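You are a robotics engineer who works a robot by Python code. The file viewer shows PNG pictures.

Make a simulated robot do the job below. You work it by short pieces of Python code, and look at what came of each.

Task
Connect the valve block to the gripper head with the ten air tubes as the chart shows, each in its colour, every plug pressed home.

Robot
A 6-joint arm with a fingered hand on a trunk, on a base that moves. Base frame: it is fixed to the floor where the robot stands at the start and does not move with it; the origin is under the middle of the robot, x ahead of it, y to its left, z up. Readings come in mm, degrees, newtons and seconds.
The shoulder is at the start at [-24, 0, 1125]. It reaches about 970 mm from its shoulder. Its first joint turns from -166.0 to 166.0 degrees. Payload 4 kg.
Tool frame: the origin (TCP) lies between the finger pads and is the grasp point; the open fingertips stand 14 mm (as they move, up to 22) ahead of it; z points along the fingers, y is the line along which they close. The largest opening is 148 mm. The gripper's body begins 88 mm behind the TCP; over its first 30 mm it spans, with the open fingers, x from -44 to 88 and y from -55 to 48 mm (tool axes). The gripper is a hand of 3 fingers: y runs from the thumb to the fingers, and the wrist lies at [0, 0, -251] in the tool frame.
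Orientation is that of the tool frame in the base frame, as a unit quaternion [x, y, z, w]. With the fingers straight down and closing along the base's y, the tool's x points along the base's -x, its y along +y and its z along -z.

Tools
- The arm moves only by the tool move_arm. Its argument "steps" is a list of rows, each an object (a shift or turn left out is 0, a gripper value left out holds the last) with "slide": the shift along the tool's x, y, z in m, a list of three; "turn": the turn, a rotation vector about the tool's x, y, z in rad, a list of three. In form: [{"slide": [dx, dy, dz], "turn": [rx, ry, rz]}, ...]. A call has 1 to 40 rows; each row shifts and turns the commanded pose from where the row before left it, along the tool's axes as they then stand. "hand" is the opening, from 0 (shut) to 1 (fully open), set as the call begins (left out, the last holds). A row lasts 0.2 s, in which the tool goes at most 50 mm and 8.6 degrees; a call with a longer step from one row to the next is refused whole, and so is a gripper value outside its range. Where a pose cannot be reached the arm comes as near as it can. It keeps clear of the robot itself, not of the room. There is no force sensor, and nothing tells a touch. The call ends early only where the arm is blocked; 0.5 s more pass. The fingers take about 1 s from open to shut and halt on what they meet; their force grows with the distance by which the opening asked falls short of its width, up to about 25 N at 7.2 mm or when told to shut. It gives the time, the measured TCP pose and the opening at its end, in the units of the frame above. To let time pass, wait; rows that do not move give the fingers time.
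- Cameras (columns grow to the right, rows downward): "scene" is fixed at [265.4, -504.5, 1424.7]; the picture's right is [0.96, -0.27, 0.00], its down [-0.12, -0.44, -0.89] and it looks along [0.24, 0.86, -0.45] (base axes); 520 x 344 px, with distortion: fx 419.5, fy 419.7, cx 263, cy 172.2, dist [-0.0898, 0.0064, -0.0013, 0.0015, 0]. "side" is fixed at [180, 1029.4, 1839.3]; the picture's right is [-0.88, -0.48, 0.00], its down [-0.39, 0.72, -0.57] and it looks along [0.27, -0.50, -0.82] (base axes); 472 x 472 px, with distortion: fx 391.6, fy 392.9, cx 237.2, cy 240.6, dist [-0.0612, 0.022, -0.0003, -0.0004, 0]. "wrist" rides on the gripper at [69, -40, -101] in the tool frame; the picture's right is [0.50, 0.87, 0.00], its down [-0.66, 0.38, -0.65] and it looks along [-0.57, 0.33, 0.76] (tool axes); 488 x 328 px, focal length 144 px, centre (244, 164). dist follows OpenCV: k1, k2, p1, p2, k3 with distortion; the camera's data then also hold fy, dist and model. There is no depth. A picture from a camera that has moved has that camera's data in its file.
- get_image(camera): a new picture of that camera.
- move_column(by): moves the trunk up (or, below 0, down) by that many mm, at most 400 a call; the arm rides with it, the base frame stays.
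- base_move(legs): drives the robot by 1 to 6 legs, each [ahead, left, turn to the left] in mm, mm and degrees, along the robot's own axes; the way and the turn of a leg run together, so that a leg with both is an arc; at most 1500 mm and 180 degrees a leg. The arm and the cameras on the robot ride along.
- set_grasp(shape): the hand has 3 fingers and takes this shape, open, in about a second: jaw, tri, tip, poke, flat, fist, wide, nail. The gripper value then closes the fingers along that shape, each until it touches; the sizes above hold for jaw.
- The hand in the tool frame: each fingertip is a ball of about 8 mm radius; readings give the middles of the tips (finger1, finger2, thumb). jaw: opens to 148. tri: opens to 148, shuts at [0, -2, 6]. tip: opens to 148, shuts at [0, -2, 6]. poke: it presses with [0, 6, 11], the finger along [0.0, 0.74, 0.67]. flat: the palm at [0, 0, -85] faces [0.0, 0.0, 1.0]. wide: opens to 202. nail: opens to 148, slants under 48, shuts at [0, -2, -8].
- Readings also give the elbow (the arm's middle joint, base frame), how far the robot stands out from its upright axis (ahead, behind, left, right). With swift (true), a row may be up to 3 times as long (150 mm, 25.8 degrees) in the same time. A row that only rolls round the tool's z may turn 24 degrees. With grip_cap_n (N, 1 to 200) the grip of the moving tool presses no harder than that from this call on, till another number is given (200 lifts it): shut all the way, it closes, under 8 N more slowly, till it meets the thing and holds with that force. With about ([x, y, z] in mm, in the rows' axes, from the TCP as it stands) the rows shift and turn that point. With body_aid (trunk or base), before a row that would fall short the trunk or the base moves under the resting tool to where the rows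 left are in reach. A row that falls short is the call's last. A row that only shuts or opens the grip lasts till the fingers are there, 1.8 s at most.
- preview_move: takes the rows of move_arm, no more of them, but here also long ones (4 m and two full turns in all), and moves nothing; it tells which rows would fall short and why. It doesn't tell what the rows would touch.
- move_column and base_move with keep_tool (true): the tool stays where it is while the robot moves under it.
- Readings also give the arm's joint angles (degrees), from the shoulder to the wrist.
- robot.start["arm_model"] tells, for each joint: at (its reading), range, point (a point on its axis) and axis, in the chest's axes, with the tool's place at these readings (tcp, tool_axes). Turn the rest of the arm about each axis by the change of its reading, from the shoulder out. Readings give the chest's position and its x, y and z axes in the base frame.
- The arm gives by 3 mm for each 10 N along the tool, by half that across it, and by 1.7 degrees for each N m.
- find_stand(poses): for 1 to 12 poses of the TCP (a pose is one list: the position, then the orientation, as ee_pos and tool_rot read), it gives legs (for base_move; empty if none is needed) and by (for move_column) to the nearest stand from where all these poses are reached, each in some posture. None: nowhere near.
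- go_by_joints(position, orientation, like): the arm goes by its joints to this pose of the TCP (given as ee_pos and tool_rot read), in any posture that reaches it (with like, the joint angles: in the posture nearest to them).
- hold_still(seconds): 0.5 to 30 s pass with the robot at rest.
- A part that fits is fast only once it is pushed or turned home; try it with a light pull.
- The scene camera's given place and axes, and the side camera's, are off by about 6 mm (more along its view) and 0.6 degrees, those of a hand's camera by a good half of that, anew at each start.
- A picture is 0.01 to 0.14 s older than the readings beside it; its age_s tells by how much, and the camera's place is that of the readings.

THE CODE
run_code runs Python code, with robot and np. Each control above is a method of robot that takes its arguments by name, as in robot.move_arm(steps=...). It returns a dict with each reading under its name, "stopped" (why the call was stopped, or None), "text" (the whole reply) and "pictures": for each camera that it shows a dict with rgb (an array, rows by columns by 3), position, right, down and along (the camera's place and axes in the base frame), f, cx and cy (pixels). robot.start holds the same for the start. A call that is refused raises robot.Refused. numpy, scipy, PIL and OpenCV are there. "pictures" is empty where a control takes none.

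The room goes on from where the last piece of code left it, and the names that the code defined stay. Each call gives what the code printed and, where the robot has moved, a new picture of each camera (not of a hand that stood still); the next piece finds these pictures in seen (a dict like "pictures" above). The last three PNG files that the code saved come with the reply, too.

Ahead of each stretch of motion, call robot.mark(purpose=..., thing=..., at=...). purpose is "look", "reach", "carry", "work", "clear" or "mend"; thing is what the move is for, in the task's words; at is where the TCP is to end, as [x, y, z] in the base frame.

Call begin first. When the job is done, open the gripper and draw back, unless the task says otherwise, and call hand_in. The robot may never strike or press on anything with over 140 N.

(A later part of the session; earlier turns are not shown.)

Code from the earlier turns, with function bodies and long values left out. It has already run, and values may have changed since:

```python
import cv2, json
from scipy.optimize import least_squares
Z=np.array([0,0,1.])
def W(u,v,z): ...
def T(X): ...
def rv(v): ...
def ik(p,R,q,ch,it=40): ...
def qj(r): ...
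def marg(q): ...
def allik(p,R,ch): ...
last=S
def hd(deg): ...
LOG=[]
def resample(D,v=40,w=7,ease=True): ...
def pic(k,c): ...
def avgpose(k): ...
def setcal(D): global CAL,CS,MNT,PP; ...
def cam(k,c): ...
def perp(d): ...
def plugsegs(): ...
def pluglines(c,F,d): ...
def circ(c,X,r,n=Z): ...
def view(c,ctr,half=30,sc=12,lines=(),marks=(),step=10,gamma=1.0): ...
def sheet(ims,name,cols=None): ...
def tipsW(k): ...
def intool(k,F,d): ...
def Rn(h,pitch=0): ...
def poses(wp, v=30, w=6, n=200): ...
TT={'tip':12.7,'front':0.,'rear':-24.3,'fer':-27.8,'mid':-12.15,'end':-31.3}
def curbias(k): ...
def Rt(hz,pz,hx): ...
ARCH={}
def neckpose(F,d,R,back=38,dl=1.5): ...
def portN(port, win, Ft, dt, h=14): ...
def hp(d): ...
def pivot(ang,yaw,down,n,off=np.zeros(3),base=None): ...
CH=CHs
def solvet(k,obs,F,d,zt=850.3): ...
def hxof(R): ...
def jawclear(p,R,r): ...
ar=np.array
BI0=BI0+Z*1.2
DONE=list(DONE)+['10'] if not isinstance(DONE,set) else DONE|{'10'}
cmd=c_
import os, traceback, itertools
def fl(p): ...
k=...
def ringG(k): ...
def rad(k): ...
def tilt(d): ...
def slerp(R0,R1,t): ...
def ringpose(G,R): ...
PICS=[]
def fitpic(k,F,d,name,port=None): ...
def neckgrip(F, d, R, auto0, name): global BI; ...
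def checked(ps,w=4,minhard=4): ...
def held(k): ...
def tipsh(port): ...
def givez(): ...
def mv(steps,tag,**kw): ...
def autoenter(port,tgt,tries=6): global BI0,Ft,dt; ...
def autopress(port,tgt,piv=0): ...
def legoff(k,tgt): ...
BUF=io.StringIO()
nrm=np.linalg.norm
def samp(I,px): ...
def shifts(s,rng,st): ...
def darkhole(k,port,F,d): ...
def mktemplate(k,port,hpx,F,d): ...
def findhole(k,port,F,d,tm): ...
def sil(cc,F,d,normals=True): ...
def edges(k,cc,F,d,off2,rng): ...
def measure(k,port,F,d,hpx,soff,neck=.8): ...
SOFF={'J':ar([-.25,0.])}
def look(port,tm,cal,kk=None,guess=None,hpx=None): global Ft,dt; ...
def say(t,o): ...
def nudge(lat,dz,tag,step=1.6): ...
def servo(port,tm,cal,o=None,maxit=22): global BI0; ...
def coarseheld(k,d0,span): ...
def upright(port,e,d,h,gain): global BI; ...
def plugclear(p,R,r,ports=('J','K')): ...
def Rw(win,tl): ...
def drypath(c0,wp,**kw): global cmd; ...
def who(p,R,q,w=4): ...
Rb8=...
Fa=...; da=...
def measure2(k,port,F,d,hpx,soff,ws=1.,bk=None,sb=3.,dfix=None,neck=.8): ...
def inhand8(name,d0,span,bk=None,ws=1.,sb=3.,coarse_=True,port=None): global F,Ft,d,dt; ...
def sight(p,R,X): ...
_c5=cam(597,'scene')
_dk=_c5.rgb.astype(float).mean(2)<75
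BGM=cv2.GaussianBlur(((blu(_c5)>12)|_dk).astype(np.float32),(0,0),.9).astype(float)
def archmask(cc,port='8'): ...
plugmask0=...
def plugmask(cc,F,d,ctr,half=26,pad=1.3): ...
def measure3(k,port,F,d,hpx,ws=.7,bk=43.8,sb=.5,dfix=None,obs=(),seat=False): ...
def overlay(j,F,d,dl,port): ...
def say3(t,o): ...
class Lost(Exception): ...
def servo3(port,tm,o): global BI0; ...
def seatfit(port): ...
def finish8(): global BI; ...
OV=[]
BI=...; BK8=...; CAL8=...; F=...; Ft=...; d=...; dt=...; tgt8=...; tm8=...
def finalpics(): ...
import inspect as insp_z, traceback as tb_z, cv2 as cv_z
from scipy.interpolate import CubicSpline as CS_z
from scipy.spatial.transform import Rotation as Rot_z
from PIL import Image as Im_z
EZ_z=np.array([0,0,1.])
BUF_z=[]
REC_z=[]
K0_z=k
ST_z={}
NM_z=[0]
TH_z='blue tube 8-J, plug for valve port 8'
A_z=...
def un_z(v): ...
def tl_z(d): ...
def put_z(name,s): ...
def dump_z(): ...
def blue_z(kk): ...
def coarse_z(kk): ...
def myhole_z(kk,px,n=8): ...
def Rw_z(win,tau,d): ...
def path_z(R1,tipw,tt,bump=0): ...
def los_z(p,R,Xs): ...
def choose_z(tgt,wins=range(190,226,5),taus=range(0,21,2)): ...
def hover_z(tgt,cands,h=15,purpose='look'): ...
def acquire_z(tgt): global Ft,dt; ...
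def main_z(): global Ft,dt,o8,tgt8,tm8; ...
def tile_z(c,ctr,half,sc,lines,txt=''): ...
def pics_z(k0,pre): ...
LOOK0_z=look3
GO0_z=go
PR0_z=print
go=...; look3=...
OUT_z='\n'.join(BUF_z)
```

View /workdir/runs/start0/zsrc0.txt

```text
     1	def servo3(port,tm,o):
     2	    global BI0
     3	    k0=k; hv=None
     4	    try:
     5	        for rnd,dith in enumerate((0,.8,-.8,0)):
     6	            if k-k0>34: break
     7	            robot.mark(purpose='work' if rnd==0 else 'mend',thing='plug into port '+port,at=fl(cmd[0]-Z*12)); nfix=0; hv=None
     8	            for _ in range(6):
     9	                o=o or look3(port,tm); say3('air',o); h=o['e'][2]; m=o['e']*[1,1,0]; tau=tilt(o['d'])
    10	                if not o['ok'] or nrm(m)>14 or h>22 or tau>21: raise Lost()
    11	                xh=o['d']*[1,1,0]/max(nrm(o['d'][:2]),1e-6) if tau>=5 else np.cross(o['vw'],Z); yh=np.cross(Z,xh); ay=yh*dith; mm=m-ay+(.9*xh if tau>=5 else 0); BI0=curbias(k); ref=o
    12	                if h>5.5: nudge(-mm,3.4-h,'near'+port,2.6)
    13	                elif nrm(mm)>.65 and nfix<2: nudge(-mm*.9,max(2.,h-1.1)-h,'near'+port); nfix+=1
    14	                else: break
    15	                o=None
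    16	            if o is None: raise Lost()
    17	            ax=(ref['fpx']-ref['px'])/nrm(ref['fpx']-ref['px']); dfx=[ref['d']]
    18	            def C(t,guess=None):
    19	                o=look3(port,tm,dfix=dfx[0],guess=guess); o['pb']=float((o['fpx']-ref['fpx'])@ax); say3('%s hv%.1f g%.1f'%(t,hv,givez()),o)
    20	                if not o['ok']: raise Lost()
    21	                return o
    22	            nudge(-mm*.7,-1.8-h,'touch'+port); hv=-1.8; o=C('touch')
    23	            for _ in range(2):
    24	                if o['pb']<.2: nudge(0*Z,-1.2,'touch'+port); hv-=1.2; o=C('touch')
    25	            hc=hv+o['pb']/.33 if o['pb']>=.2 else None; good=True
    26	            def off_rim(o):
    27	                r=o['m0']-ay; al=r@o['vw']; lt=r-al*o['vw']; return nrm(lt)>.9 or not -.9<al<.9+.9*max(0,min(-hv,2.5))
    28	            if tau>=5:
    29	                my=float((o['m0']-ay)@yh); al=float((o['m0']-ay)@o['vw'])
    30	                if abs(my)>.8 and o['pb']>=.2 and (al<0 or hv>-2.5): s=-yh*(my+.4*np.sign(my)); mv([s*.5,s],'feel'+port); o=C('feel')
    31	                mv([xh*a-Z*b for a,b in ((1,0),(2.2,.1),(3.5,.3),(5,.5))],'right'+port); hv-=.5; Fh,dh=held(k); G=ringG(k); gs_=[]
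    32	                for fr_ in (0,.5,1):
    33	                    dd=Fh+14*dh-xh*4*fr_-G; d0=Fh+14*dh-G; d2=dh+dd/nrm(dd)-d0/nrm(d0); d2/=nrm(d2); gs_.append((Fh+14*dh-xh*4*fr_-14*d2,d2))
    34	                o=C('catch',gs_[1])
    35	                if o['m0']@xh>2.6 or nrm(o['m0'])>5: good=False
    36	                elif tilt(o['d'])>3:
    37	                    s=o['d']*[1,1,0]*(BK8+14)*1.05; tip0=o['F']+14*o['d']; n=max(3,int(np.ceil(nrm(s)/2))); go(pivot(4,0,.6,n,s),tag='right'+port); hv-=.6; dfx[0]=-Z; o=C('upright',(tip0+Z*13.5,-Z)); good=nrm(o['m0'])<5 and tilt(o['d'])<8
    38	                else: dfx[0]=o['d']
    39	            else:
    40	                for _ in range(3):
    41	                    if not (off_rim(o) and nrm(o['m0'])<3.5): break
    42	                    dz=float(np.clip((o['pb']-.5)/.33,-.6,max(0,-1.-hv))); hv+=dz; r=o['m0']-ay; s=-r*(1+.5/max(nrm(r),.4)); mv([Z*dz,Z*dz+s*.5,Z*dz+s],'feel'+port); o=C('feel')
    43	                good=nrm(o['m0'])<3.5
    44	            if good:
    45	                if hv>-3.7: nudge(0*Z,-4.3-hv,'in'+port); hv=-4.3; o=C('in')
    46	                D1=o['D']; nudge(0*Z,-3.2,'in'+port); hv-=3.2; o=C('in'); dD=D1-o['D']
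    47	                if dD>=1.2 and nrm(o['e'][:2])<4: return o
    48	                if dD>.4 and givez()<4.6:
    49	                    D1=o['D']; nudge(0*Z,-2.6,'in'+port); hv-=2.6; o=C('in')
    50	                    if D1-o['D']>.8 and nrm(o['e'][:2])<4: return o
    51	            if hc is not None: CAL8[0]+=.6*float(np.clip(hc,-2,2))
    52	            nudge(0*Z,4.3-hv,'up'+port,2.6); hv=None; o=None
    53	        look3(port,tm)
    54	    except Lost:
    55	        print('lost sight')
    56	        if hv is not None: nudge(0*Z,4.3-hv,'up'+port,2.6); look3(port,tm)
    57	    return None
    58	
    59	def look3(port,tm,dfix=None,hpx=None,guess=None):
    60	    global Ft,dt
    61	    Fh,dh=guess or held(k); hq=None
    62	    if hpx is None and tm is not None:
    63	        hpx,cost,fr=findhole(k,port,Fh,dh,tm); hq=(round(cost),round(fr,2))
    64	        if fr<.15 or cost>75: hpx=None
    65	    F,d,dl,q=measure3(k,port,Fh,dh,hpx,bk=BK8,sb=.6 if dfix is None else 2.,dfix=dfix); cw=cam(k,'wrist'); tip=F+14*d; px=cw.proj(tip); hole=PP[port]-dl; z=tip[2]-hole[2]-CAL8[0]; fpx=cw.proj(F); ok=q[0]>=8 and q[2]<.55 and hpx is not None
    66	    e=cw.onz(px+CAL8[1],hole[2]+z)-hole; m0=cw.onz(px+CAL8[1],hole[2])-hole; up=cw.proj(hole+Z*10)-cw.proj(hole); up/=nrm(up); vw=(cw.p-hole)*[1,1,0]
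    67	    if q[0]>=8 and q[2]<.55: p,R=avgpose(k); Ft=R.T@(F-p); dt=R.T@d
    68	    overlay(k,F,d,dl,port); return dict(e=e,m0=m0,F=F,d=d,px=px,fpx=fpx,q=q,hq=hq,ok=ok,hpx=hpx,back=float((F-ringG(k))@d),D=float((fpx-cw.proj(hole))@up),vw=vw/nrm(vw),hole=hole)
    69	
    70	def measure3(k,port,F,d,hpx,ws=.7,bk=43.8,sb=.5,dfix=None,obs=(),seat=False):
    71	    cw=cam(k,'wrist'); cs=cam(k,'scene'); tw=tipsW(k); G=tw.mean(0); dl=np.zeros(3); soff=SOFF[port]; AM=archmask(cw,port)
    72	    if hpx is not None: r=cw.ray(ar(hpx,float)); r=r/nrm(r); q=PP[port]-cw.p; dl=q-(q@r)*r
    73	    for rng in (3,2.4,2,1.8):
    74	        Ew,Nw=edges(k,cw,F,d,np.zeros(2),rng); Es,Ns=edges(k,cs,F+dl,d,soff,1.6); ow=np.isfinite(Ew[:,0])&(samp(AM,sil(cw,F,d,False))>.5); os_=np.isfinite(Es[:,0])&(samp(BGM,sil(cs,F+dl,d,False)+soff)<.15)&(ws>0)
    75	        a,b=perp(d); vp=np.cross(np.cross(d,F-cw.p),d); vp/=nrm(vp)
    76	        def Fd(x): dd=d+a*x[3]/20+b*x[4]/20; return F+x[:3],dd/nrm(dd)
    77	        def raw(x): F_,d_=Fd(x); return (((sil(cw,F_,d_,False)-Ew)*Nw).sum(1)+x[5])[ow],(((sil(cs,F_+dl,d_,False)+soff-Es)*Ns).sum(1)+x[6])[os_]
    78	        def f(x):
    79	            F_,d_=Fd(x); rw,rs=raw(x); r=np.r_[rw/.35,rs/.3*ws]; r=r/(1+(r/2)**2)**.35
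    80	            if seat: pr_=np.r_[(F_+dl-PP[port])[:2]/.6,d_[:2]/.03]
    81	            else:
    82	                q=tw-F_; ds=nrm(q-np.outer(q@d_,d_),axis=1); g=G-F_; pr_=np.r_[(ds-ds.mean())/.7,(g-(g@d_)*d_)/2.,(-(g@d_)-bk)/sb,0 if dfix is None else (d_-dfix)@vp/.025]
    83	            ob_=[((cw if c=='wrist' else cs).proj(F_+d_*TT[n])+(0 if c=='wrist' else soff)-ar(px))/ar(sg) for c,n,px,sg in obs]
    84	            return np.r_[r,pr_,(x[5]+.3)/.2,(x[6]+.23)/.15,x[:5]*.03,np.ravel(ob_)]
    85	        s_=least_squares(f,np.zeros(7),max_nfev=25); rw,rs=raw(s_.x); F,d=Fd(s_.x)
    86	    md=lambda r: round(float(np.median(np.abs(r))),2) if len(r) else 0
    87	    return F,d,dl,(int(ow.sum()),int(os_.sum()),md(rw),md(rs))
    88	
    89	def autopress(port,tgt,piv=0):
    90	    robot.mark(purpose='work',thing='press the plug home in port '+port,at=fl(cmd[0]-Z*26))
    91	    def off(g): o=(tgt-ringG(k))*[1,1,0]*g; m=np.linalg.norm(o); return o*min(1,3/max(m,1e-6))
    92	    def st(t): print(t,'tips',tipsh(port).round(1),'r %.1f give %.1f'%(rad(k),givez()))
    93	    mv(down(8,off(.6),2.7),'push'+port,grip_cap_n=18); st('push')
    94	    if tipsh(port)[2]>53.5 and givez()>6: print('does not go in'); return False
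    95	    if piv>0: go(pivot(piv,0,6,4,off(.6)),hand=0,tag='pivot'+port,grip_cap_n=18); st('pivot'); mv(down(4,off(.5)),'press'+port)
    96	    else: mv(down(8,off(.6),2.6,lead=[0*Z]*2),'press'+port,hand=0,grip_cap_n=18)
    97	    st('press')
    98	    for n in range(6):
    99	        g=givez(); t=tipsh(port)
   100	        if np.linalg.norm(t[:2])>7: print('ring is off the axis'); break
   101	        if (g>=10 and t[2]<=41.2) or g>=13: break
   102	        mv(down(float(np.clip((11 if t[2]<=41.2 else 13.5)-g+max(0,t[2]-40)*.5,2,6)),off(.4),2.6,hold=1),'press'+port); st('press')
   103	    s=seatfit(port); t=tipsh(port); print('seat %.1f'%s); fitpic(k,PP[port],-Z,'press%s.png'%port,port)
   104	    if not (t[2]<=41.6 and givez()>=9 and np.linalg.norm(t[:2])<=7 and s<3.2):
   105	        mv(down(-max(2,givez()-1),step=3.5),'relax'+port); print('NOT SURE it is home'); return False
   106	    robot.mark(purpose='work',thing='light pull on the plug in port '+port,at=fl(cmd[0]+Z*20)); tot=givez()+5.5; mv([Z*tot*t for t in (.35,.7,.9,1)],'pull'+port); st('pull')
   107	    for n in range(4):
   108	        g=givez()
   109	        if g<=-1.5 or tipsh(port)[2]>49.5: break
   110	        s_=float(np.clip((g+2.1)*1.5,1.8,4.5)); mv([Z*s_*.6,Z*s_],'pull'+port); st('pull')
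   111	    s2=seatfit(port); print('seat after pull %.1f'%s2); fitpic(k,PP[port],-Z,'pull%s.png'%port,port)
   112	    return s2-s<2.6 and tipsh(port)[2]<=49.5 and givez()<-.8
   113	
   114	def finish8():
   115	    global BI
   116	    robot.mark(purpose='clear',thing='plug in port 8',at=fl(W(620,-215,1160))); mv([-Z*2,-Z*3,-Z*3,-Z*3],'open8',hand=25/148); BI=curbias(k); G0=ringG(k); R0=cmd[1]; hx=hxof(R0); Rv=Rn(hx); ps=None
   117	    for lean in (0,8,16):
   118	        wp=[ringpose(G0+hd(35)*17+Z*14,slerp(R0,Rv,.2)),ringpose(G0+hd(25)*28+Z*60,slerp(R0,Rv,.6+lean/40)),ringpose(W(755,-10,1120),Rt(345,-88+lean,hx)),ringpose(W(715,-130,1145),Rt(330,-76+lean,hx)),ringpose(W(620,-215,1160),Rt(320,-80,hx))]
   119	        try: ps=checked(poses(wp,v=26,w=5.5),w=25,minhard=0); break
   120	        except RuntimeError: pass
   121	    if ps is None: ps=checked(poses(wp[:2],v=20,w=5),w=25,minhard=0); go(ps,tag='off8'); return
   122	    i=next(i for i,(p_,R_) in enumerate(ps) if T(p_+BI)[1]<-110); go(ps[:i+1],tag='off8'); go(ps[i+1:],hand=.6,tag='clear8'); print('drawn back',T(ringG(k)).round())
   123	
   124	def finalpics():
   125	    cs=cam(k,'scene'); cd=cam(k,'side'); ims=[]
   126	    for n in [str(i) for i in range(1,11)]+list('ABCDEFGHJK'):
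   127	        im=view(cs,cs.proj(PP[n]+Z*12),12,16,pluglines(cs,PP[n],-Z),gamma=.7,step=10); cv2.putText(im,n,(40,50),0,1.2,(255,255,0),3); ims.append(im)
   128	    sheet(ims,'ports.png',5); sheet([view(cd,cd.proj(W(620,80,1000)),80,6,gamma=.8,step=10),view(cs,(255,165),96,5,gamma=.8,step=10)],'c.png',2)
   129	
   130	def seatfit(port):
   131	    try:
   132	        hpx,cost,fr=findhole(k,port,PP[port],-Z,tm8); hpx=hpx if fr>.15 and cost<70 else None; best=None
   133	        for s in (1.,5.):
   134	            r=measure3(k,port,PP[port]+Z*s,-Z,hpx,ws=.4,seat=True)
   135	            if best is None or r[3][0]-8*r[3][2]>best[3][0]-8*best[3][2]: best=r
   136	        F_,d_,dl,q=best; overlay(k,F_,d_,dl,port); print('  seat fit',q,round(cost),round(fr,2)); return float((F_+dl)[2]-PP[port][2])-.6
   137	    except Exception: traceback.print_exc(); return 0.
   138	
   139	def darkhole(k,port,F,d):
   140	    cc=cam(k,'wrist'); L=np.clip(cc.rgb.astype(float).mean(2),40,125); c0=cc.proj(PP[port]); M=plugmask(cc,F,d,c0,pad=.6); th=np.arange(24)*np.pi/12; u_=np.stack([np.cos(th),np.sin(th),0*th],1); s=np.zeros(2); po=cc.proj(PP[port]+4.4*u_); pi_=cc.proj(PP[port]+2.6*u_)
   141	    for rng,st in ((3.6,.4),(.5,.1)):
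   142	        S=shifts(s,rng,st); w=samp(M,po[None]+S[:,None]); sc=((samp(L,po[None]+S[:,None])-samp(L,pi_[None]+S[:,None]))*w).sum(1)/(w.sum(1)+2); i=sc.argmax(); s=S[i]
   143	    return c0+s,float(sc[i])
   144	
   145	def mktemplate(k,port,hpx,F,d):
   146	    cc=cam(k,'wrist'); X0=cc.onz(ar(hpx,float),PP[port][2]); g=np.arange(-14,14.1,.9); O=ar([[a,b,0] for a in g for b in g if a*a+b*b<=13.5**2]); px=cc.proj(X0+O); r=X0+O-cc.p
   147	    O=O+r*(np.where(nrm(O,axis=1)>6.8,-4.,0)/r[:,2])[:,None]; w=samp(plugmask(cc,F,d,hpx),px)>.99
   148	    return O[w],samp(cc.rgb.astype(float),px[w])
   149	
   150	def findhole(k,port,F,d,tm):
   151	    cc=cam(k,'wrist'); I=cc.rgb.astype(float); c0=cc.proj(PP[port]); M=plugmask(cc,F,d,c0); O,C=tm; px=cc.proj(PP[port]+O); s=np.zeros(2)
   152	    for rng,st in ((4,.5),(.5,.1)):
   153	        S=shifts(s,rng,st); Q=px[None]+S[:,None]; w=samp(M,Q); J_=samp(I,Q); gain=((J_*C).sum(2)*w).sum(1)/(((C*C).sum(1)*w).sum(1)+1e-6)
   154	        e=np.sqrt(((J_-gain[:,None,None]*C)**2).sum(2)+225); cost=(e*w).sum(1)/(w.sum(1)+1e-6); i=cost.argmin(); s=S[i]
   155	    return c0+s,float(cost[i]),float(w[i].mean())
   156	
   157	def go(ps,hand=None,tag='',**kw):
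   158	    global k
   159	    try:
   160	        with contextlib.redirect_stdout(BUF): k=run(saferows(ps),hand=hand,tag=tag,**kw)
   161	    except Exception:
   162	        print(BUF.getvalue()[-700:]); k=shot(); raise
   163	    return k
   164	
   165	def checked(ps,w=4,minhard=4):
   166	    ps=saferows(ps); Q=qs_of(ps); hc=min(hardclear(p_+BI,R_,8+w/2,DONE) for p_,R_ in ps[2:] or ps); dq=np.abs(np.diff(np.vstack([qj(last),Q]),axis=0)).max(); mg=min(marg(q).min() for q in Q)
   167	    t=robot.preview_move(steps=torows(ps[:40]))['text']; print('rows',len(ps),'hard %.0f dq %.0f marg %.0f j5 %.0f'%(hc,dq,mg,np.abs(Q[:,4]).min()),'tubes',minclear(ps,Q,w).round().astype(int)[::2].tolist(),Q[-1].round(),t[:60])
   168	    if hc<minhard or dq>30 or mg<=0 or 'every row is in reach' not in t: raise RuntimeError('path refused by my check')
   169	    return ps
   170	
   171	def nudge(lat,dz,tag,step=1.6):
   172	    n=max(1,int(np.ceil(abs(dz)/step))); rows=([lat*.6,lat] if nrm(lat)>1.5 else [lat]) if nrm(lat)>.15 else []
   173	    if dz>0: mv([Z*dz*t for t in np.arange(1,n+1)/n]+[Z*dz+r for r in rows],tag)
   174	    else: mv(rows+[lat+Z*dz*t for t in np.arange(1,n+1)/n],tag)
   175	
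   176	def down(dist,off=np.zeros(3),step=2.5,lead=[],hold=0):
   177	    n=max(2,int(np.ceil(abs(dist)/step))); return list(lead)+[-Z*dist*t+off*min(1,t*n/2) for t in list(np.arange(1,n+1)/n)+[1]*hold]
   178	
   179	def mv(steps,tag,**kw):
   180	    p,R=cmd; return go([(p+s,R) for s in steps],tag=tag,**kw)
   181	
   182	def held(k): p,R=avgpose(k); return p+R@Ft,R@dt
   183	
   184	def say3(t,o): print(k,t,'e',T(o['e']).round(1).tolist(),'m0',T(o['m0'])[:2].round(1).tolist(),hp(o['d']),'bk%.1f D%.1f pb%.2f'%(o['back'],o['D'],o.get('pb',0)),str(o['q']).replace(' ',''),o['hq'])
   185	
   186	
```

View /workdir/runs/start0/zsrc1.txt

```text
     1	def overlay(j,F,d,dl,port):
     2	    try:
     3	        cw=cam(j,'wrist'); cs=cam(j,'scene'); c=cw.proj(F+8*d); im=np.vstack([view(cw,c,16,12,pluglines(cw,F,d)+[(circ(cw,PP[port]-dl,3.5),(0,255,255))],gamma=.8,step=4),view(cw,c,16,12,gamma=.8,step=4),view(cs,cs.proj(F),12,16,[l+SOFF[port] for l in pluglines(cs,F+dl,d)],gamma=.7,step=4),view(cs,cs.proj(F),12,16,gamma=.7,step=4)]); cv2.putText(im,'%d %s'%(j,tagof(j)),(40,40),0,.7,(255,255,255),2); OV.append(im)
     4	    except Exception: pass
     5	
     6	def servo(port,tm,cal,o=None,maxit=22):
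     7	    global BI0
     8	    state='air'; nfix=0; aim=np.zeros(3); rg=np.random.default_rng(3); bad=0; robot.mark(purpose='work',thing='plug into port '+port,at=fl(cmd[0]-Z*12))
     9	    for it in range(maxit):
    10	        o=o or look(port,tm,cal); h=o['e'][2]; m=o['e']*[1,1,0]; m0=o['m0']
    11	        if state=='air': ref=o['fpx']; ax=(o['fpx']-o['px'])/nrm(o['fpx']-o['px'])
    12	        pb=float((o['fpx']-ref)@ax); say('%d %s pb %.2f'%(k,state,pb),o)
    13	        if not o['ok'] or nrm(m)>9 or h>20:
    14	            if state!='air': nudge(0*Z,4-hv,'up'+port)
    15	            return False
    16	        if state=='air':
    17	            BI0=curbias(k); mm=m-aim
    18	            if h>5.5: nudge(-mm,3.2-h,'near'+port,2.6)
    19	            elif nrm(mm)>.6 and nfix<3: nudge(-mm*.9,max(1.7,h-1.1)-h,'near'+port); nfix+=1
    20	            else: nudge(-mm*.7,-1.5-h,'touch'+port); state='touch'; hv=-1.5; slides=0; tried=False
    21	        elif h<-2.7 and hv<-3.4 and nrm(m)<2.5: return True
    22	        elif (pb<.25 and hv>-6.5 and (h<-.6 or nrm(m0)<1.2)) or (h<-1.4 and nrm(m)<1.3 and hv>-6.5) or (nrm(m0)<.6 and not tried): tried=tried or pb>=.25; nudge(0*Z,-2.7,'in'+port); hv-=2.7
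    23	        elif slides<3 and nrm(m0)<3.2:
    24	            dz=float(np.clip((pb-.45)/.28,-.8,max(0,-1.-hv))); hv+=dz; s=-m0*(1+.5/max(nrm(m0),.4)); mv([Z*dz,Z*dz+s*.5,Z*dz+s],'feel'+port); slides+=1
    25	        else:
    26	            nudge(0*Z,3.3-hv,'up'+port,2.6); state='air'; nfix=0; aim=np.r_[rg.normal(0,.3,2),0]
    27	        o=None
    28	    if state!='air': nudge(0*Z,3.3-hv,'up'+port,2.6)
    29	    return False
    30	
    31	def sight(p,R,X):
    32	    c=p+R@ar([69,-40,-101.]); L=c+np.linspace(.05,.95,40)[:,None]*(X-c); return float(min(nrm(L[:,None]-v[None],axis=2).min() for v in ARCH.values()))-3
    33	
    34	def who(p,R,q,w=4):
    35	    A=armpts(p,R,q); o={}
    36	    for n,v in ARCH.items():
    37	        c=min(tubeclear(p,R,8+w/2,v),(nrm(A[:,None,:3]-v[None],axis=2).min(1)-A[:,3]-3).min())
    38	        if c<6: o[n]=int(round(c))
    39	    return o
    40	
    41	def portN(port,win,Ft,dt,h=14):
    42	    # hand pose with the held plug upright over the port and its tube's gap facing heading win
    43	    c=np.cross(dt,Z); n=np.linalg.norm(c); Q=rv(c/max(n,1e-9)*np.arctan2(n,dt[2])); wv=-dt*[1,1,0]+[0,max(0,.3-n)*3,0]; a=np.degrees(np.arctan2(wv[1],wv[0]))
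    44	    R=Rn(win+a)@Q; return (PP[port]+Z*(h+14)-R@Ft,R)
    45	
    46	def pivot(ang,yaw,down,n,off=np.zeros(3),base=None):
    47	    p,R=base or cmd; G=p+R@np.array([0,0,5.5]); ax=np.cross(R[:,2],-Z); ax/=np.linalg.norm(ax); o=[]
    48	    for t in np.arange(1,n+1)/n:
    49	        R2=rv(Z*np.radians(yaw*t))@rv(ax*np.radians(ang*t))@R; o.append((G-R2@np.array([0,0,5.5])-Z*down*t+off*t,R2))
    50	    return o
    51	
    52	def fitpic(k,F,d,name,port=None):
    53	    try:
    54	        c1=cam(k,'wrist'); c2=cam(k,'scene'); L1=pluglines(c1,F,d); L2=pluglines(c2,F,d)
    55	        if port: L1+=[(circ(c1,PP[port],3.2),(0,255,255))]; L2+=[(circ(c2,PP[port],3.2),(0,255,255))]
    56	        sheet([view(c1,c1.proj(F),22,14,L1,gamma=.8,step=4),view(c1,c1.proj(F),22,14,gamma=.8,step=4),view(c2,c2.proj(F-3*d),14,22,L2,gamma=.7,step=2),
    57	               view(c1,(244,150),102,3,gamma=.8,step=20),view(c2,c2.proj(F+W(0,0,-10)),77,4,gamma=.8,step=10),view(c2,c2.proj(F-3*d),14,22,gamma=.7,step=2)],name,3); PICS.append(name)
    58	    except Exception: traceback.print_exc()
    59	
    60	def fitheld(k,d0,span=24,F0=None,cams=('wrist','scene')):
    61	    G=tipsW(k).mean(0); sc=0
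    62	    if F0 is None:
    63	        a,b=perp(d0); g=np.tan(np.radians(np.arange(-span,span+1,3))); ds=ar([d0+a*x+b*y for x in g for y in g]); ds/=np.linalg.norm(ds,axis=1)[:,None]; bs=np.arange(30,51,2.5)
    64	        F0,d0,sc=coarse(k,np.vstack([G+ds*b_ for b_ in bs]),np.vstack([ds]*len(bs)),cams)
    65	    def prior(F_,d_): q=G-F_; return np.r_[(q-(q@d_)*d_)/1.2,(-(q@d_)-37)/8]
    66	    F_,d_,info=bluefit(k,F0,d0,prior,cams); return F_,d_,round(float((F_-G)@d_),1),round(float(sc),1),info
    67	
    68	def fl(p): return [float(x) for x in p]
    69	
    70	def tilt(d): return float(np.degrees(np.arccos(np.clip(-d[2],-1,1))))
    71	
    72	def curbias(k): return avgpose(k)[0]-LOG[k]['cmd'][0]
    73	
    74	def ringG(k): return tipsW(k).mean(0)
    75	
    76	def givez(): return float((curbias(k)-BI0)[2])
    77	
    78	def cam(k,c):
    79	    if c=='wrist': return mkw(*avgpose(k),MNT,pic(k,c))
    80	    o=CS[c].copy(); o.rgb=pic(k,c); return o
    81	
    82	def avgpose(k):
    83	    e=LOG[k]; p,R=pose(e['r']); c=Cam(e['pics']['wrist']); R2=c.R.T@MR; p2=c.p-R2@MP; p3,R3=fk(qj(e['r']),chest(e['r']))[:2]
    84	    return (p+p3+p2*.6)/2.6, Rot.from_matrix([R,R2,R3,R3]).mean().as_matrix()
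    85	
    86	def T(X): X=np.asarray(X); return np.stack([X@U,X@V,X[...,2]],-1)
    87	
    88	def tipsW(k):
    89	    p,R=avgpose(k); return p+np.array(LOG[k]['r']['fingertips'])@R.T
    90	
    91	def archmask(cc,port='8'):
    92	    M=np.zeros(cc.rgb.shape[:2],np.uint8); v=PP[port]-cc.p; D=nrm(v); v=v/D; e=np.cross(v,Z); e/=nrm(e)
    93	    for n,A in ARCH.items():
    94	        dep=(A-cc.p)@v; lat=nrm(A-cc.p-np.outer(dep,v),axis=1)
    95	        for X in A[(dep>25)&(dep<D-15)&(lat<45)]:
    96	            c=cc.proj(X); rr=nrm(cc.proj(X+e*(9. if X[2]<PP[port][2]+27 else 6.))-c); cv2.circle(M,(int(round(c[0])),int(round(c[1]))),int(np.ceil(rr)),1,-1)
    97	    I=cc.rgb.astype(float); dark=((I.mean(2)<85)&(blu(cc)<14)&(M>0)).astype(np.uint8); return 1.-cv2.dilate(dark,np.ones((3,3),np.uint8))
    98	
    99	def edges(k,cc,F,d,off2,rng):
   100	    P,N=sil(cc,F,d); P=P+off2; I=cc.rgb.astype(float); cin=np.median(samp(I,cc.proj(F+np.outer(-np.arange(2,14,2.),d))+off2),0)
   101	    s=np.arange(-rng,rng+2.01,.2); D=nrm(samp(I,P[:,None]+s[None,:,None]*N[:,None])-cin,axis=2); hm=handmask(k,cc,P,F,.8); E=np.full(len(P),np.nan)
   102	    if cin[2]-cin[1]<14: return P+E[:,None]*N,N
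   103	    for i in range(len(P)):
   104	        if hm[i] or D[i,0]>45: continue
   105	        j=np.argmax(D[i]>45)
   106	        if D[i,j]<=45 or s[j]>rng+.3: continue
   107	        thr=max(D[i,j:j+8].max()/2,25); j2=np.argmax(D[i]>thr)
   108	        if j2>0: E[i]=s[j2-1]+.2*(thr-D[i,j2-1])/(D[i,j2]-D[i,j2-1])
   109	    return P+E[:,None]*N,N
   110	
   111	def samp(I,px):
   112	    c=[px[...,1].ravel(),px[...,0].ravel()]
   113	    if I.ndim==2: return map_coordinates(I,c,order=1,mode='nearest').reshape(px.shape[:-1])
   114	    return np.stack([map_coordinates(I[...,j],c,order=1,mode='nearest').reshape(px.shape[:-1]) for j in range(3)],-1)
   115	
   116	def sil(cc,F,d,normals=True):
   117	    n=np.cross(d,F-cc.p); n/=nrm(n); m=np.cross(n,d); a=cc.proj(ar([F,F+d,F+m,F-8*d]))
   118	    if (a[2]-a[0])@(a[1]-a[0])<0: m=-m
   119	    X=np.vstack([F+np.outer(_ts,d)+6.5*n,F+np.outer(_ts,d)-6.5*n,F+6.5*(np.outer(np.cos(_th),n)+np.outer(np.sin(_th),m))]); P=cc.proj(X)
   120	    if not normals: return P
   121	    tg=np.vstack([np.tile(d,(2*len(_ts),1)),np.outer(-np.sin(_th),n)+np.outer(np.cos(_th),m)]); t2=cc.proj(X+.3*tg)-P; N=np.stack([t2[:,1],-t2[:,0]],1); N/=nrm(N,axis=1)[:,None]; N*=np.sign(((P-a[3])*N).sum(1))[:,None]; return P,N
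   122	
   123	def perp(d):
   124	    a=np.cross(d,[0,0,1.]) if abs(d[2])<.9 else np.cross(d,[1.,0,0]); a/=np.linalg.norm(a); return a,np.cross(d,a)
   125	
   126	def tipsh(port): return T(ringG(k)-PP[port])
   127	
   128	def rad(k): tw=tipsW(k); return float(np.linalg.norm(tw-tw.mean(0),axis=1).mean())
   129	
   130	def W(u,v,z): return U*u+V*v+Z*z
   131	
   132	def hxof(R):
   133	    y=T(R[:,1]); return (np.degrees(np.arctan2(-y[1],-y[0]))-90)%360
   134	
   135	def Rn(h,pitch=0):
   136	    d=hd(h); R=np.stack([d,np.cross(-Z,d),-Z],1); return rv(np.cross(d,Z)*np.radians(pitch))@R
   137	
   138	def ringpose(G,R): return (G-6*R[:,2]-BI,R)
   139	
   140	def hd(deg): return U*np.cos(np.radians(deg))+V*np.sin(np.radians(deg))
   141	
   142	def slerp(R0,R1,t): return rv(lg(R1@R0.T)*t)@R0
   143	
   144	def Rt(hz,pz,hx):
   145	    z=dirv(hz,pz); ax=np.cross(-Z,z); n=np.linalg.norm(ax)
   146	    return (rv(ax/n*np.arctan2(n,-z[2])) if n>1e-9 else np.eye(3))@Rn(hx)
   147	
   148	def poses(wp,v=30,w=6,n=200):
   149	    # smooth path through (point,R) way poses, starting at the commanded pose
   150	    from scipy.spatial.transform import Rotation as Rot, RotationSpline
   151	    P=np.array([cmd[0]]+[p for p,R in wp]); Rs=[cmd[1]]+[R for p,R in wp]
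   152	    da=np.array([np.degrees(np.linalg.norm(lg(Rs[i+1]@Rs[i].T))) for i in range(len(wp))])
   153	    t=np.r_[0,np.cumsum(np.linalg.norm(np.diff(P,axis=0),axis=1)+da*2+10)]; tt=np.linspace(0,t[-1],n)
   154	    Q=PchipInterpolator(t,T(P))(tt); qs=Rot.from_matrix(np.array(Rs)).as_quat()
   155	    for i in range(1,len(qs)):
   156	        if qs[i]@qs[i-1]<0: qs[i]*=-1
   157	    RR=Rot.from_quat(PchipInterpolator(t,qs)(tt)).as_matrix()
   158	    return resample([(W(*q),R) for q,R in zip(Q,RR)],v,w)
   159	
   160	def view(c,ctr,half=30,sc=12,lines=(),marks=(),step=10,gamma=1.0):
   161	    H,Wd=c.rgb.shape[:2]; x0=int(np.clip(round(ctr[0])-half,0,Wd-2*half)); y0=int(np.clip(round(ctr[1])-half,0,H-2*half))
   162	    img=c.rgb if gamma==1 else (255*(c.rgb/255.)**gamma).astype(np.uint8)
   163	    im=grid(img,None,(x0,y0,x0+2*half,y0+2*half),sc,step,marks)
   164	    for l in lines:
   165	        col=(255,40,40)
   166	        if isinstance(l,tuple): l,col=l
   167	        cv2.polylines(im,[np.round((l-[x0,y0]+.5)*sc*16).astype(np.int32)],False,col,1,cv2.LINE_AA,4)
   168	    return im
   169	
   170	def pluglines(c,F,d):
   171	    out=[]; a,b=perp(d); th=np.linspace(0,2*np.pi,25)
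   172	    for s0,s1,r in plugsegs():
   173	        n=np.cross(d,F-c.p); n/=np.linalg.norm(n)
   174	        for sg in (1,-1): out.append(c.proj(np.array([F+d*s0+sg*r*n,F+d*s1+sg*r*n])))
   175	        if r!=PL['rc']:
   176	            for s in (s0,s1): out.append(c.proj(F+d*s+r*(np.outer(np.cos(th),a)+np.outer(np.sin(th),b))))
   177	    return out
   178	
   179	def sheet(ims,name,cols=None):
   180	    cols=cols or len(ims); h=max(i.shape[0] for i in ims); w=max(i.shape[1] for i in ims); rows=-(-len(ims)//cols)
   181	    o=np.zeros((h*rows,w*cols,3),np.uint8)
   182	    for n,i in enumerate(ims): o[n//cols*h:n//cols*h+i.shape[0],n%cols*w:n%cols*w+i.shape[1]]=i
   183	    Image.fromarray(o).save(name)
   184	
   185	def plugmask(cc,F,d,ctr,half=26,pad=1.3): return plugmask0(cc,F,d,ctr,half,pad)*archmask(cc)
   186	
   187	def shifts(s,rng,st): g=np.arange(-rng,rng+1e-6,st); return s+np.stack(np.meshgrid(g,g),-1).reshape(-1,2)
   188	
   189	def run(ps,hand=None,tag='',force=True,quiet=True,**kw):
   190	    k=_run0(ps,hand=hand,tag=tag,force=force,quiet=quiet,**kw); shot(k); return k
   191	
   192	def saferows(ps,v=44,w=8.0):
   193	    o=[]; p0,R0=cmd
   194	    for p,R in ps:
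   195	        r=lg(R@R0.T); n=int(max(1,np.ceil(np.linalg.norm(p-p0)/v),np.ceil(np.degrees(np.linalg.norm(r))/w)))
   196	        for t in np.arange(1,n+1)/n: o.append((p0+(p-p0)*t,rv(r*t)@R0))
   197	        p0,R0=p,R
   198	    return o
   199	
   200	def shot(k=None,cams=('wrist','scene','side')):
   201	    k=len(LOG)-1 if k is None else k
   202	    for c in cams: LOG[k]['pics'][c]=robot.get_image(camera=c)['pictures'][c]
   203	    return k
   204	
   205	def qs_of(ps,q=None):
   206	    q=qj(last) if q is None else q; o=[]
   207	    for p_,R_ in ps: q,_=ik(p_+BI,R_,q,CH); o.append(q)
   208	    return np.array(o)
   209	
   210	def qj(r): return np.array(r['joint angles'])[JI]
   211	
   212	def torows(ps,c0=None):
   213	    p,R=c0 or cmd; rows=[]
   214	    for pp,RR in ps:
   215	        rows.append({'slide':[float(x) for x in R.T@(pp-p)/1000],'turn':[float(x) for x in lg(R.T@RR)]}); p,R=pp,RR
   216	    return rows
   217	
   218	def minclear(ps,Q,w=20,extra=None):
   219	    O=np.vstack(list(ARCH.values())+([extra] if extra is not None else [])); o=[]
   220	    for (p_,R_),q in zip(ps,Q):
   221	        A=armpts(p_+BI,R_,q); o.append(min(tubeclear(p_+BI,R_,8+w/2,O),(np.linalg.norm(A[:,None,:3]-O[None],axis=2).min(1)-A[:,3]-3).min()))
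   222	    return np.array(o)
   223	
   224	def hardclear(p,R,r,plugs=(),who=False):
   225	    H=np.vstack([fingerpts(r),[[0,0,-150,38],[0,0,-200,42],[0,0,-250,55]]]); X=T(p+H[:,:3]@R.T); o=[]
   226	    bx=[('head',(448,-58,850),(551,250,906)),('rail',(440,-66,850),(567,258,872)),('valve',(650,-43,850),(781,228,941)),('vbase',(648,-50,850),(775,238,897)),('table',(335,-500,818),(1040,690,850.3))]
   227	    for n,P in PP.items():
   228	        t=T(P); bx.append((n,t-[8,8,9],t+[8,8,0]))
   229	    for n,lo,hi in bx: e=np.linalg.norm(np.maximum(0,np.maximum(np.array(lo)-X,X-np.array(hi))),axis=1)-H[:,3]; o.append((e.min(),n,int(e.argmin())))
   230	    for n in plugs:
   231	        t=T(PP[n]); dz=np.maximum(0,X[:,2]-t[2]-28); e=np.hypot(np.hypot(X[:,0]-t[0],X[:,1]-t[1]),dz)-6.5-H[:,3]; o.append((e.min(),'plug'+n,int(e.argmin())))
   232	    m=min(o); return (round(float(m[0]),1),m[1],'f%d.%d'%(m[2]//19,m[2]%19)) if who else m[0]
   233	
   234	def marg(q): return np.minimum(q-RG[:,0],RG[:,1]-q)
   235	
   236	def hp(d): return round(float(hdg_(d))),round(float(np.degrees(np.arcsin(np.clip(d[2],-1,1)))))
   237	
   238	def circ(c,X,r,n=Z):
   239	    a,b=perp(n); th=np.linspace(0,2*np.pi,37); return c.proj(X+r*(np.outer(np.cos(th),a)+np.outer(np.sin(th),b)))
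   240	
   241	def tagof(i):
   242	    e=LOG[i]; return e['tag'] if 'tag' in e else next((v for v in e.values() if isinstance(v,str)),'?')
   243	
   244	
```

View /workdir/runs/start0/zsrc2.txt

```text
     1	def look(port,tm,cal,kk=None,guess=None,hpx=None):
     2	    global Ft,dt
     3	    j=k if kk is None else kk; Fh,dh=guess or held(j); hq=None
     4	    if hpx is None and tm is not None:
     5	        hpx,cost,fr=findhole(j,port,Fh,dh,tm); hq=(round(cost),round(fr,2))
     6	        if fr<.15 or cost>75: hpx=None
     7	    F,d,dl,q=measure(j,port,Fh,dh,hpx,SOFF[port]); cw=cam(j,'wrist'); cs=cam(j,'scene'); tip=F+14*d; px=cw.proj(tip); hole=PP[port]-dl; z=tip[2]-hole[2]-cal[0]
     8	    e=cw.onz(px+cal[1],hole[2]+z)-hole; m0=cw.onz(px+cal[1],hole[2])-hole; ok=q[0]>=9 and q[2]<.6
     9	    if kk is None and ok: p,R=avgpose(j); Ft=R.T@(F-p); dt=R.T@d
    10	    try:
    11	        im=np.vstack([view(cw,cw.proj(F+6*d),14,13,pluglines(cw,F,d)+[(circ(cw,hole,3.5),(0,255,255))],gamma=.8,step=4),view(cw,cw.proj(F+6*d),14,13,gamma=.8,step=4),view(cs,cs.proj(F),13,14,[l+SOFF[port] for l in pluglines(cs,F+dl,d)],gamma=.7,step=4)]); cv2.putText(im,'%d %s'%(j,tagof(j)),(40,40),0,.7,(255,255,255),2); OV.append(im)
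    12	    except Exception: pass
    13	    return dict(e=e,m0=m0,F=F,d=d,px=px,fpx=cw.proj(F),q=q,hq=hq,ok=ok,hpx=hpx,back=float((F-ringG(j))@d))
    14	
    15	def say(t,o): print(t,'tip',T(o['e']).round(1),'m0',T(o['m0'])[:2].round(1),'tilt %.0f bk %.1f'%(tilt(o['d']),o['back']),o['q'],o['hq'])
    16	
    17	def armpts(p,R,q,ch=None):
    18	    pts=fk(q,ch or CH)[2]; return np.array([np.r_[pts[2]+(pts[4]-pts[2])*a,52] for a in np.linspace(0,1,9)]+[np.r_[p-R[:,2]*z,r] for z,r in [(150,36),(190,40),(225,48)]])
    19	
    20	def tubeclear(p,R,r,TP):
    21	    H=fingerpts(r); X=p+H[:,:3]@R.T; return (np.linalg.norm(X[:,None]-TP[None],axis=2).min(1)-H[:,3]-3).min()
    22	
    23	def rv(v):
    24	    return cv2.Rodrigues(np.asarray(v,float))[0]
    25	
    26	def coarse(k,Fs,ds,cams):
    27	    sc=np.zeros(len(Fs))
    28	    for c_ in cams:
    29	        cc=cam(k,c_); Bm=np.clip((blu(cc)-25)/25,0,1); lat=np.cross(ds,Fs-cc.p); lat/=np.linalg.norm(lat,axis=1)[:,None]
    30	        for t,s,w in [(t,s,1.) for t in (-19,-13,-7,-2) for s in (-4,0,4)]+[(t,s,-.8) for t in (-17,-10,-3) for s in (-10,10)]+[(10,s,-1.5) for s in (-3,0,3)]:
    31	            px=cc.proj(Fs+ds*t+lat*s); x=np.clip(px[:,0].round().astype(int),0,Bm.shape[1]-1); y=np.clip(px[:,1].round().astype(int),0,Bm.shape[0]-1); sc+=w*Bm[y,x]
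    32	    i=sc.argmax(); return Fs[i],ds[i],sc[i]
    33	
    34	def bluefit(k,F,d,prior,cams=('wrist','scene'),it=3):
    35	    info=[]
    36	    for _ in range(it):
    37	        a,b=perp(d); data=[]
    38	        for c_ in cams:
    39	            cc=cam(k,c_); P=cc.proj(cylpts(F,d,-24.3,0,6.5)); Bm=blu(cc); lo=np.clip(np.floor(P.min(0)-4),0,None).astype(int); hi=np.minimum(np.ceil(P.max(0)+4),[Bm.shape[1]-1,Bm.shape[0]-1]).astype(int)
    40	            if (hi-lo).min()<4 or (hi-lo).max()>150: continue
    41	            X=np.stack(np.meshgrid(np.arange(lo[0],hi[0]+1),np.arange(lo[1],hi[1]+1)),-1).reshape(-1,2).astype(float)
    42	            m=(hullsd(P,X)<3)&~handmask(k,cc,X,F,1. if c_=='wrist' else .6)&(hullsd(cc.proj(cylpts(F,d,-60,-24.3,4.2)),X)>(.8 if c_=='wrist' else .2))
    43	            X=X[m]
    44	            if len(X)>25: data.append((c_,cc,X,Bm[X[:,1].astype(int),X[:,0].astype(int)]))
    45	        def Fd(x):
    46	            dd=d+a*x[3]/20+b*x[4]/20; return F+x[:3],dd/np.linalg.norm(dd)
    47	        def f(x,rep=False):
    48	            F_,d_=Fd(x); r=[]
    49	            for c_,cc,X,y in data:
    50	                al=.5*(1-erf(hullsd(cc.proj(cylpts(F_,d_,-24.3,0,6.5)),X)/(.75*1.414)))
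    51	                c0=cc.proj(F_-12*d_); lat=np.cross(d_,F_-cc.p); lat/=np.linalg.norm(lat); e=cc.proj(F_-12*d_+6.5*lat)-c0; s=np.clip((X-c0)@e/(e@e),-1,1)
    52	                A=np.stack([al,al*s,al*(s*s-.33),1-al],1); A2=np.vstack([A,np.diag([.3,.5,2.,1.])]); co=np.linalg.lstsq(A2,np.r_[y,.3*70,0,2*-20,0],rcond=None)[0]; e_=(A@co-y)
    53	                if rep: info.append((c_,len(X),co.round().astype(int).tolist(),round(float(e_.std()),1)))
    54	                e_=e_/14; r+=list(np.sign(e_)*np.sqrt(2*(np.sqrt(1+e_**2)-1)+1e-12))
    55	            return np.r_[r,prior(F_,d_),x*.02]
    56	        def J(x): f0=f(x); return np.stack([(f(x+np.eye(5)[i]*.08)-f(x-np.eye(5)[i]*.08))/.16 for i in range(5)],1)
    57	        s_=least_squares(f,np.zeros(5),jac=J,max_nfev=12); info.clear(); f(s_.x,True); F,d=Fd(s_.x)
    58	    return F,d,info
    59	
    60	def mkw(p,R,m,rgb=None,f=None):
    61	    f=CAL.get('f',np.zeros(3)) if f is None else f
    62	    c=C0['wrist'].copy(); c.p=p+R@MP; c.R=MR@R.T; c=c.adj(m); c.rgb=rgb; c.cx=243.5+f[1]; c.cy=163.5+f[2]; c.fx=c.fy=144.3+f[0]; return c
    63	
    64	def pic(k,c): return LOG[k]['pics'][c]['rgb']
    65	
    66	def pose(r): return np.array(r['ee_pos'],float),Rot.from_quat(r['tool_rot']).as_matrix()
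    67	
    68	def fk(q,ch):
    69	    R=ch[1].copy(); t=ch[0].copy(); pts=[];axs=[]
    70	    for i in range(6):
    71	        pts.append(R@PT[i]+t); axs.append(R@AX[i])
    72	        Ri=rv(AX[i]*np.radians(q[i]-Q0[i])); t=t+R@(PT[i]-Ri@PT[i]); R=R@Ri
    73	    return R@TCP0+t,R@TA0,np.array(pts),np.array(axs)
    74	
    75	def chest(r): return (np.array(r['chest position'],float),ortho(np.array(r['chest axes']).T))
    76	
    77	def blu(cc): I=cc.rgb.astype(float); return I[...,2]-I[...,1]
    78	
    79	def handmask(k,cc,X,F,pad=1.):
    80	    p,R=avgpose(k); tw=tipsW(k); r=np.linalg.norm(tw-tw.mean(0),axis=1).mean(); H=fingerpts(r)[:-2]; S=np.vstack([np.c_[p+H[:,:3]@R.T,H[:,3]],np.c_[tw,[8.5]*3]]); m=np.zeros(len(X),bool)
    81	    v=F-cc.p; D=np.linalg.norm(v); v=v/D; e=np.cross(v,Z); e/=np.linalg.norm(e)
    82	    for s in S:
    83	        dep=(s[:3]-cc.p)@v
    84	        if dep<35 or dep>D+5: continue
    85	        c=cc.proj(s[:3]); rr=np.linalg.norm(cc.proj(s[:3]+e*s[3])-c); m|=np.linalg.norm(X-c,axis=1)<rr+pad
    86	    return m
    87	
    88	def lg(R): return Rot.from_matrix(R).as_rotvec()
    89	
    90	def dirv(hdg,pitch): return hd(hdg)*np.cos(np.radians(pitch))+Z*np.sin(np.radians(pitch))
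    91	
    92	def resample(D,v=40,w=7,ease=True):
    93	    P=np.array([d[0] for d in D]); Rs=Rot.from_matrix([d[1] for d in D])
    94	    c=np.r_[0,np.cumsum(np.maximum(np.linalg.norm(np.diff(P,axis=0),axis=1)/v,np.degrees((Rs[1:]*Rs[:-1].inv()).magnitude())/w)+1e-9)]
    95	    n=max(1,int(np.ceil(c[-1]))); wts=np.ones(n)
    96	    if ease and c[-1]>2:
    97	        wts=np.r_[.5,np.ones(max(1,int(np.ceil(c[-1]-1.35)))),.6,.25]
    98	    s=np.clip(np.cumsum(wts)/wts.sum()*c[-1],0,c[-1])
    99	    Pp=np.stack([np.interp(s,c,P[:,i]) for i in range(3)],1); Rr=Slerp(c,Rs)(s).as_matrix()
   100	    return list(zip(Pp,Rr))
   101	
   102	def grid(img,name,box,sc=8,step=10,marks=None):
   103	    x0,y0,x1,y1=box
   104	    im=cv2.resize(np.ascontiguousarray(img[y0:y1,x0:x1]).astype(np.uint8),None,fx=sc,fy=sc,interpolation=cv2.INTER_CUBIC)
   105	    for x in range((x0+step-1)//step*step,x1,step):
   106	        X=int((x-x0+.5)*sc); cv2.line(im,(X,0),(X,8),(255,255,0),1); cv2.putText(im,str(x),(X-12,20),0,0.4,(255,255,0),1)
   107	    for y in range((y0+step-1)//step*step,y1,step):
   108	        Y=int((y-y0+.5)*sc); cv2.line(im,(0,Y),(8,Y),(255,255,0),1); cv2.putText(im,str(y),(10,Y+4),0,0.4,(255,255,0),1)
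   109	    if marks is not None:
   110	        for m in marks:
   111	            X=int(round((m[0]-x0+.5)*sc));Y=int(round((m[1]-y0+.5)*sc))
   112	            col=m[2] if len(m)>2 else (255,0,0)
   113	            cv2.drawMarker(im,(X,Y),col,cv2.MARKER_CROSS,9,1)
   114	    if name: Image.fromarray(im).save(name)
   115	    return im
   116	
   117	def plugsegs(): 
   118	    L=PL; return [(0,L['Lt'],L['rt']),(-L['Lb'],0,L['rb']),(-L['Lb']-L['Lf'],-L['Lb'],L['rf']),(-L['Lb']-L['Lf']-20,-L['Lb']-L['Lf'],L['rc'])]
   119	
   120	def save(img,name,box=None,sc=3):
   121	    if box is not None:
   122	        img=img[box[1]:box[3],box[0]:box[2]]
   123	    im=cv2.resize(img,None,fx=sc,fy=sc,interpolation=cv2.INTER_CUBIC)
   124	    Image.fromarray(im).save(name)
   125	
   126	def plugmask(cc,F,d,ctr,half=26,pad=1.3):
   127	    H_,Wd=cc.rgb.shape[:2]; M=np.ones((H_,Wd)); xs=np.arange(max(0,int(ctr[0])-half),min(Wd,int(ctr[0])+half)); ys=np.arange(max(0,int(ctr[1])-half),min(H_,int(ctr[1])+half)); X=np.stack(np.meshgrid(xs,ys),-1).reshape(-1,2)
   128	    bad=(hullsd(cc.proj(cylpts(F,d,-31,0,6.5)),X*1.)<pad)|(hullsd(cc.proj(cylpts(F,d,0,14,3)),X*1.)<pad); M[X[:,1],X[:,0]]=~bad
   129	    M[cv2.dilate((blu(cc)>14).astype(np.uint8),np.ones((3,3),np.uint8))>0]=0; return M
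   130	
   131	def run(ps,hand=None,tag='',force=False,quiet=False,**kw):
   132	    global cmd,HAND
   133	    ok,md,cl,q=check(ps,verbose=not quiet)
   134	    if not ok or md>32 or (not force and cl[0]<0): raise RuntimeError('path not ok %s %s %s %s'%(ok,md,cl,q.round()))
   135	    for i in range(0,len(ps),40):
   136	        seg=ps[i:i+40]; args=dict(steps=torows(seg),**kw)
   137	        if hand is not None: args['hand']=float(hand); HAND=hand
   138	        r=robot.move_arm(**args); cmd=(seg[-1][0].copy(),seg[-1][1].copy()); k=rec(r,tag)
   139	        if r['stopped'] or np.linalg.norm(np.array(r['ee_pos'])-cmd[0])>16:
   140	            report(r); print(r['text']); cmd=(pose(r)[0]-BI,pose(r)[1]); raise RuntimeError('stopped')
   141	    report(r); return k
   142	
   143	def ik(p,R,q,ch,it=40):
   144	    q=np.array(q,float)
   145	    for k in range(it):
   146	        pp,RR,pts,axs=fk(q,ch); e=np.r_[p-pp,200*lg(R@RR.T)]
   147	        if np.linalg.norm(e)<0.05: return q,True
   148	        J=np.vstack([np.cross(axs,pp-pts).T,200*axs.T])
   149	        dq=np.linalg.solve(J.T@J+25*np.eye(6),J.T@e); m=np.abs(dq).max()
   150	        if m>0.4: dq*=0.4/m
   151	        q+=np.degrees(dq)
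   152	    return q,False
   153	
   154	def fingerpts(r):
   155	    out=[]
   156	    for e in FE:
   157	        K=np.array([[r,6,8.5],[r+13-.1*max(0,r-20),-11,10],[43+.3*r,-40,11.5],[38,-88,11]]); t=np.linspace(0,3,19)
   158	        Q=np.stack([np.interp(t,range(4),K[:,i]) for i in range(3)],1); out.append(np.c_[Q[:,:1]*e+Q[:,1:2]*Z,Q[:,2]])
   159	    return np.vstack(out+[[[0,0,-112,46],[76,-44,-110,22]]])
   160	
   161	def hdg_(d): t=T(d); return float(np.degrees(np.arctan2(t[1],t[0]))%360)
   162	
   163	def measure(k,port,F,d,hpx,soff,neck=.8):
   164	    cw=cam(k,'wrist'); cs=cam(k,'scene'); G=ringG(k); dl=np.zeros(3); bk0=(F-G)@d
   165	    if hpx is not None: r=cw.ray(ar(hpx,float)); r=r/nrm(r); q=PP[port]-cw.p; dl=q-(q@r)*r
   166	    for rng in (3,2.2,1.8):
   167	        Ew,Nw=edges(k,cw,F,d,np.zeros(2),rng); Es,Ns=edges(k,cs,F+dl,d,soff,min(rng,1.9)); ow=np.isfinite(Ew[:,0]); os_=np.isfinite(Es[:,0]); a,b=perp(d)
   168	        def Fd(x): dd=d+a*x[3]/20+b*x[4]/20; return F+x[:3],dd/nrm(dd)
   169	        def raw(x): F_,d_=Fd(x); return (((sil(cw,F_,d_,False)-Ew)*Nw).sum(1)+x[5])[ow],(((sil(cs,F_+dl,d_,False)+soff-Es)*Ns).sum(1)+x[6])[os_]
   170	        def f(x):
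   171	            F_,d_=Fd(x); rw,rs=raw(x); r=np.r_[rw/.35,rs/.3]; r=r/(1+(r/2)**2)**.35; q=G-F_
   172	            return np.r_[r,(q-(q@d_)*d_)/neck,(-(q@d_)-bk0)/3,(x[5:]+.2)/.3,x[:5]*.03]
   173	        s_=least_squares(f,np.zeros(7),max_nfev=25); rw,rs=raw(s_.x); F,d=Fd(s_.x)
   174	    md=lambda r: round(float(np.median(np.abs(r))),2) if len(r) else 9
   175	    return F,d,dl,(int(ow.sum()),int(os_.sum()),md(rw),md(rs))
   176	
   177	def cylpts(F,d,t0,t1,r,n=28):
   178	    a=np.cross(d,[.83,.47,.3]); a/=np.linalg.norm(a); b=np.cross(d,a); th=np.arange(n)*2*np.pi/n; c=r*(np.outer(np.cos(th),a)+np.outer(np.sin(th),b)); return np.vstack([F+d*t0+c,F+d*t1+c])
   179	
   180	def hullsd(P,X):
   181	    h=cv2.convexHull(P.astype(np.float32),returnPoints=False).ravel(); Vv=P[h]; E=np.roll(Vv,-1,0)-Vv; L=np.linalg.norm(E,axis=1); ok=L>1e-4; Vv,E,L=Vv[ok],E[ok],L[ok]
   182	    N=np.stack([E[:,1],-E[:,0]],1)/L[:,None]
   183	    if ((Vv.mean(0)-Vv)*N).sum(1).mean()>0: N=-N
   184	    return (X@N.T-(Vv*N).sum(1)).max(1)
   185	
   186	def clear(p,R,q=None,ch=None,r=23,skiptip=True):
   187	    hs=handsph(r); X=p+hs[:,:3]@R.T; rad=hs[:,3]; lab=['tip' if (i<15 and i%5<2) else 'fing' if i<15 else 'cam' if i>=19 else 'palm' for i in range(len(hs))]
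   188	    if q is not None:
   189	        pts=fk(q,ch or CH)[2]
   190	        ex=[pts[2]+(pts[4]-pts[2])*a for a in np.linspace(0,1,6)]+[pts[1]+(pts[2]-pts[1])*a for a in np.linspace(.3,1,4)]
   191	        X=np.vstack([X,ex]); rad=np.r_[rad,[55]*10]; lab+=['arm']*10
   192	    Xt=T(X); best=(1e9,'')
   193	    for nm,(lo,hi) in BOX.items():
   194	        d=np.linalg.norm(np.maximum(0,np.maximum(np.array(lo)-Xt,Xt-np.array(hi))),axis=1)-rad
   195	        if skiptip: d=np.where(np.array(lab)=='tip',1e9,d)
   196	        i=d.argmin()
   197	        if d[i]<best[0]: best=(d[i],nm+':'+lab[i])
   198	    d=np.linalg.norm(Xt[:,None]-chartpts[None],axis=2).min(1)-rad; i=d.argmin()
   199	    if d[i]<best[0]: best=(d[i],'chart:'+lab[i])
   200	    return best
   201	
   202	def ortho(R):
   203	    a,_,b=np.linalg.svd(R); return a@b
   204	
   205	def check(ps,q=None,ch=None,verbose=True):
   206	    q=qj(last) if q is None else q; ch=ch or CH; mm=1e9; md=0; cl=(1e9,''); okk=True; j5=1e9
   207	    for p,R in ps:
   208	        q2,ok=ik(p,R,q,ch)
   209	        if abs(q2[4])<3: q2=q2+np.array([0,0,0,1,0,-1])*(q[3]-q2[3]); ok=True
   210	        okk&=ok; md=max(md,np.abs(q2-q).max()); q=q2; mm=min(mm,marg(q).min()); cl=min(cl,clear(p,R,q,ch)); j5=min(j5,abs(q[4]))
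   211	    if verbose: print('rows',len(ps),'ik',okk,'margin %.0f maxdq %.0f min|j5| %.0f'%(mm,md,j5),'clear %.0f %s'%cl,'q',q.round())
   212	    return okk and mm>0.5,md,cl,q
   213	
   214	def rec(r,tag=''):
   215	    global last,CH
   216	    last=r; CH=chest(r)
   217	    e={'tag':tag,'r':{k:v for k,v in r.items() if k!='pictures'},'cmd':(cmd[0].copy(),cmd[1].copy()),'pics':dict(r.get('pictures',{}))}
   218	    LOG.append(e); return len(LOG)-1
   219	
   220	def report(r):
   221	    p,R=pose(r); print('t=%.1f'%r['time'],'stop:',r['stopped'],'TCP(uvz)',T(p),'err(uvz)',T(p-cmd[0]),'rot',np.degrees(T(lg(R@cmd[1].T))),'w',r['grip_width'],r['fingertips'],'q',qj(r).round())
   222	
   223	
```

View /workdir/runs/start0/zsrc3.txt

```text
     1	def handsph(r=23):
     2	    s=[]
     3	    for e in FE:
     4	        t=np.array([r,6,8.5]); a=np.array([r+13-.1*max(0,r-20),-11,9.5]); b=np.array([43+.3*r,-40,11]); c_=np.array([38,-88,11])
     5	        for rr,zz,rad in [t,a,(a+b)/2,b,(b+c_)/2]: s.append(np.r_[e*rr+[0,0,zz],rad])
     6	    s+=[[0,0,-110,48],[0,0,-150,36],[0,0,-190,40],[0,0,-250,52],[76,-44,-110,22],[55,-32,-112,10]]
     7	    return np.array(s,float)
     8	
     9	
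```

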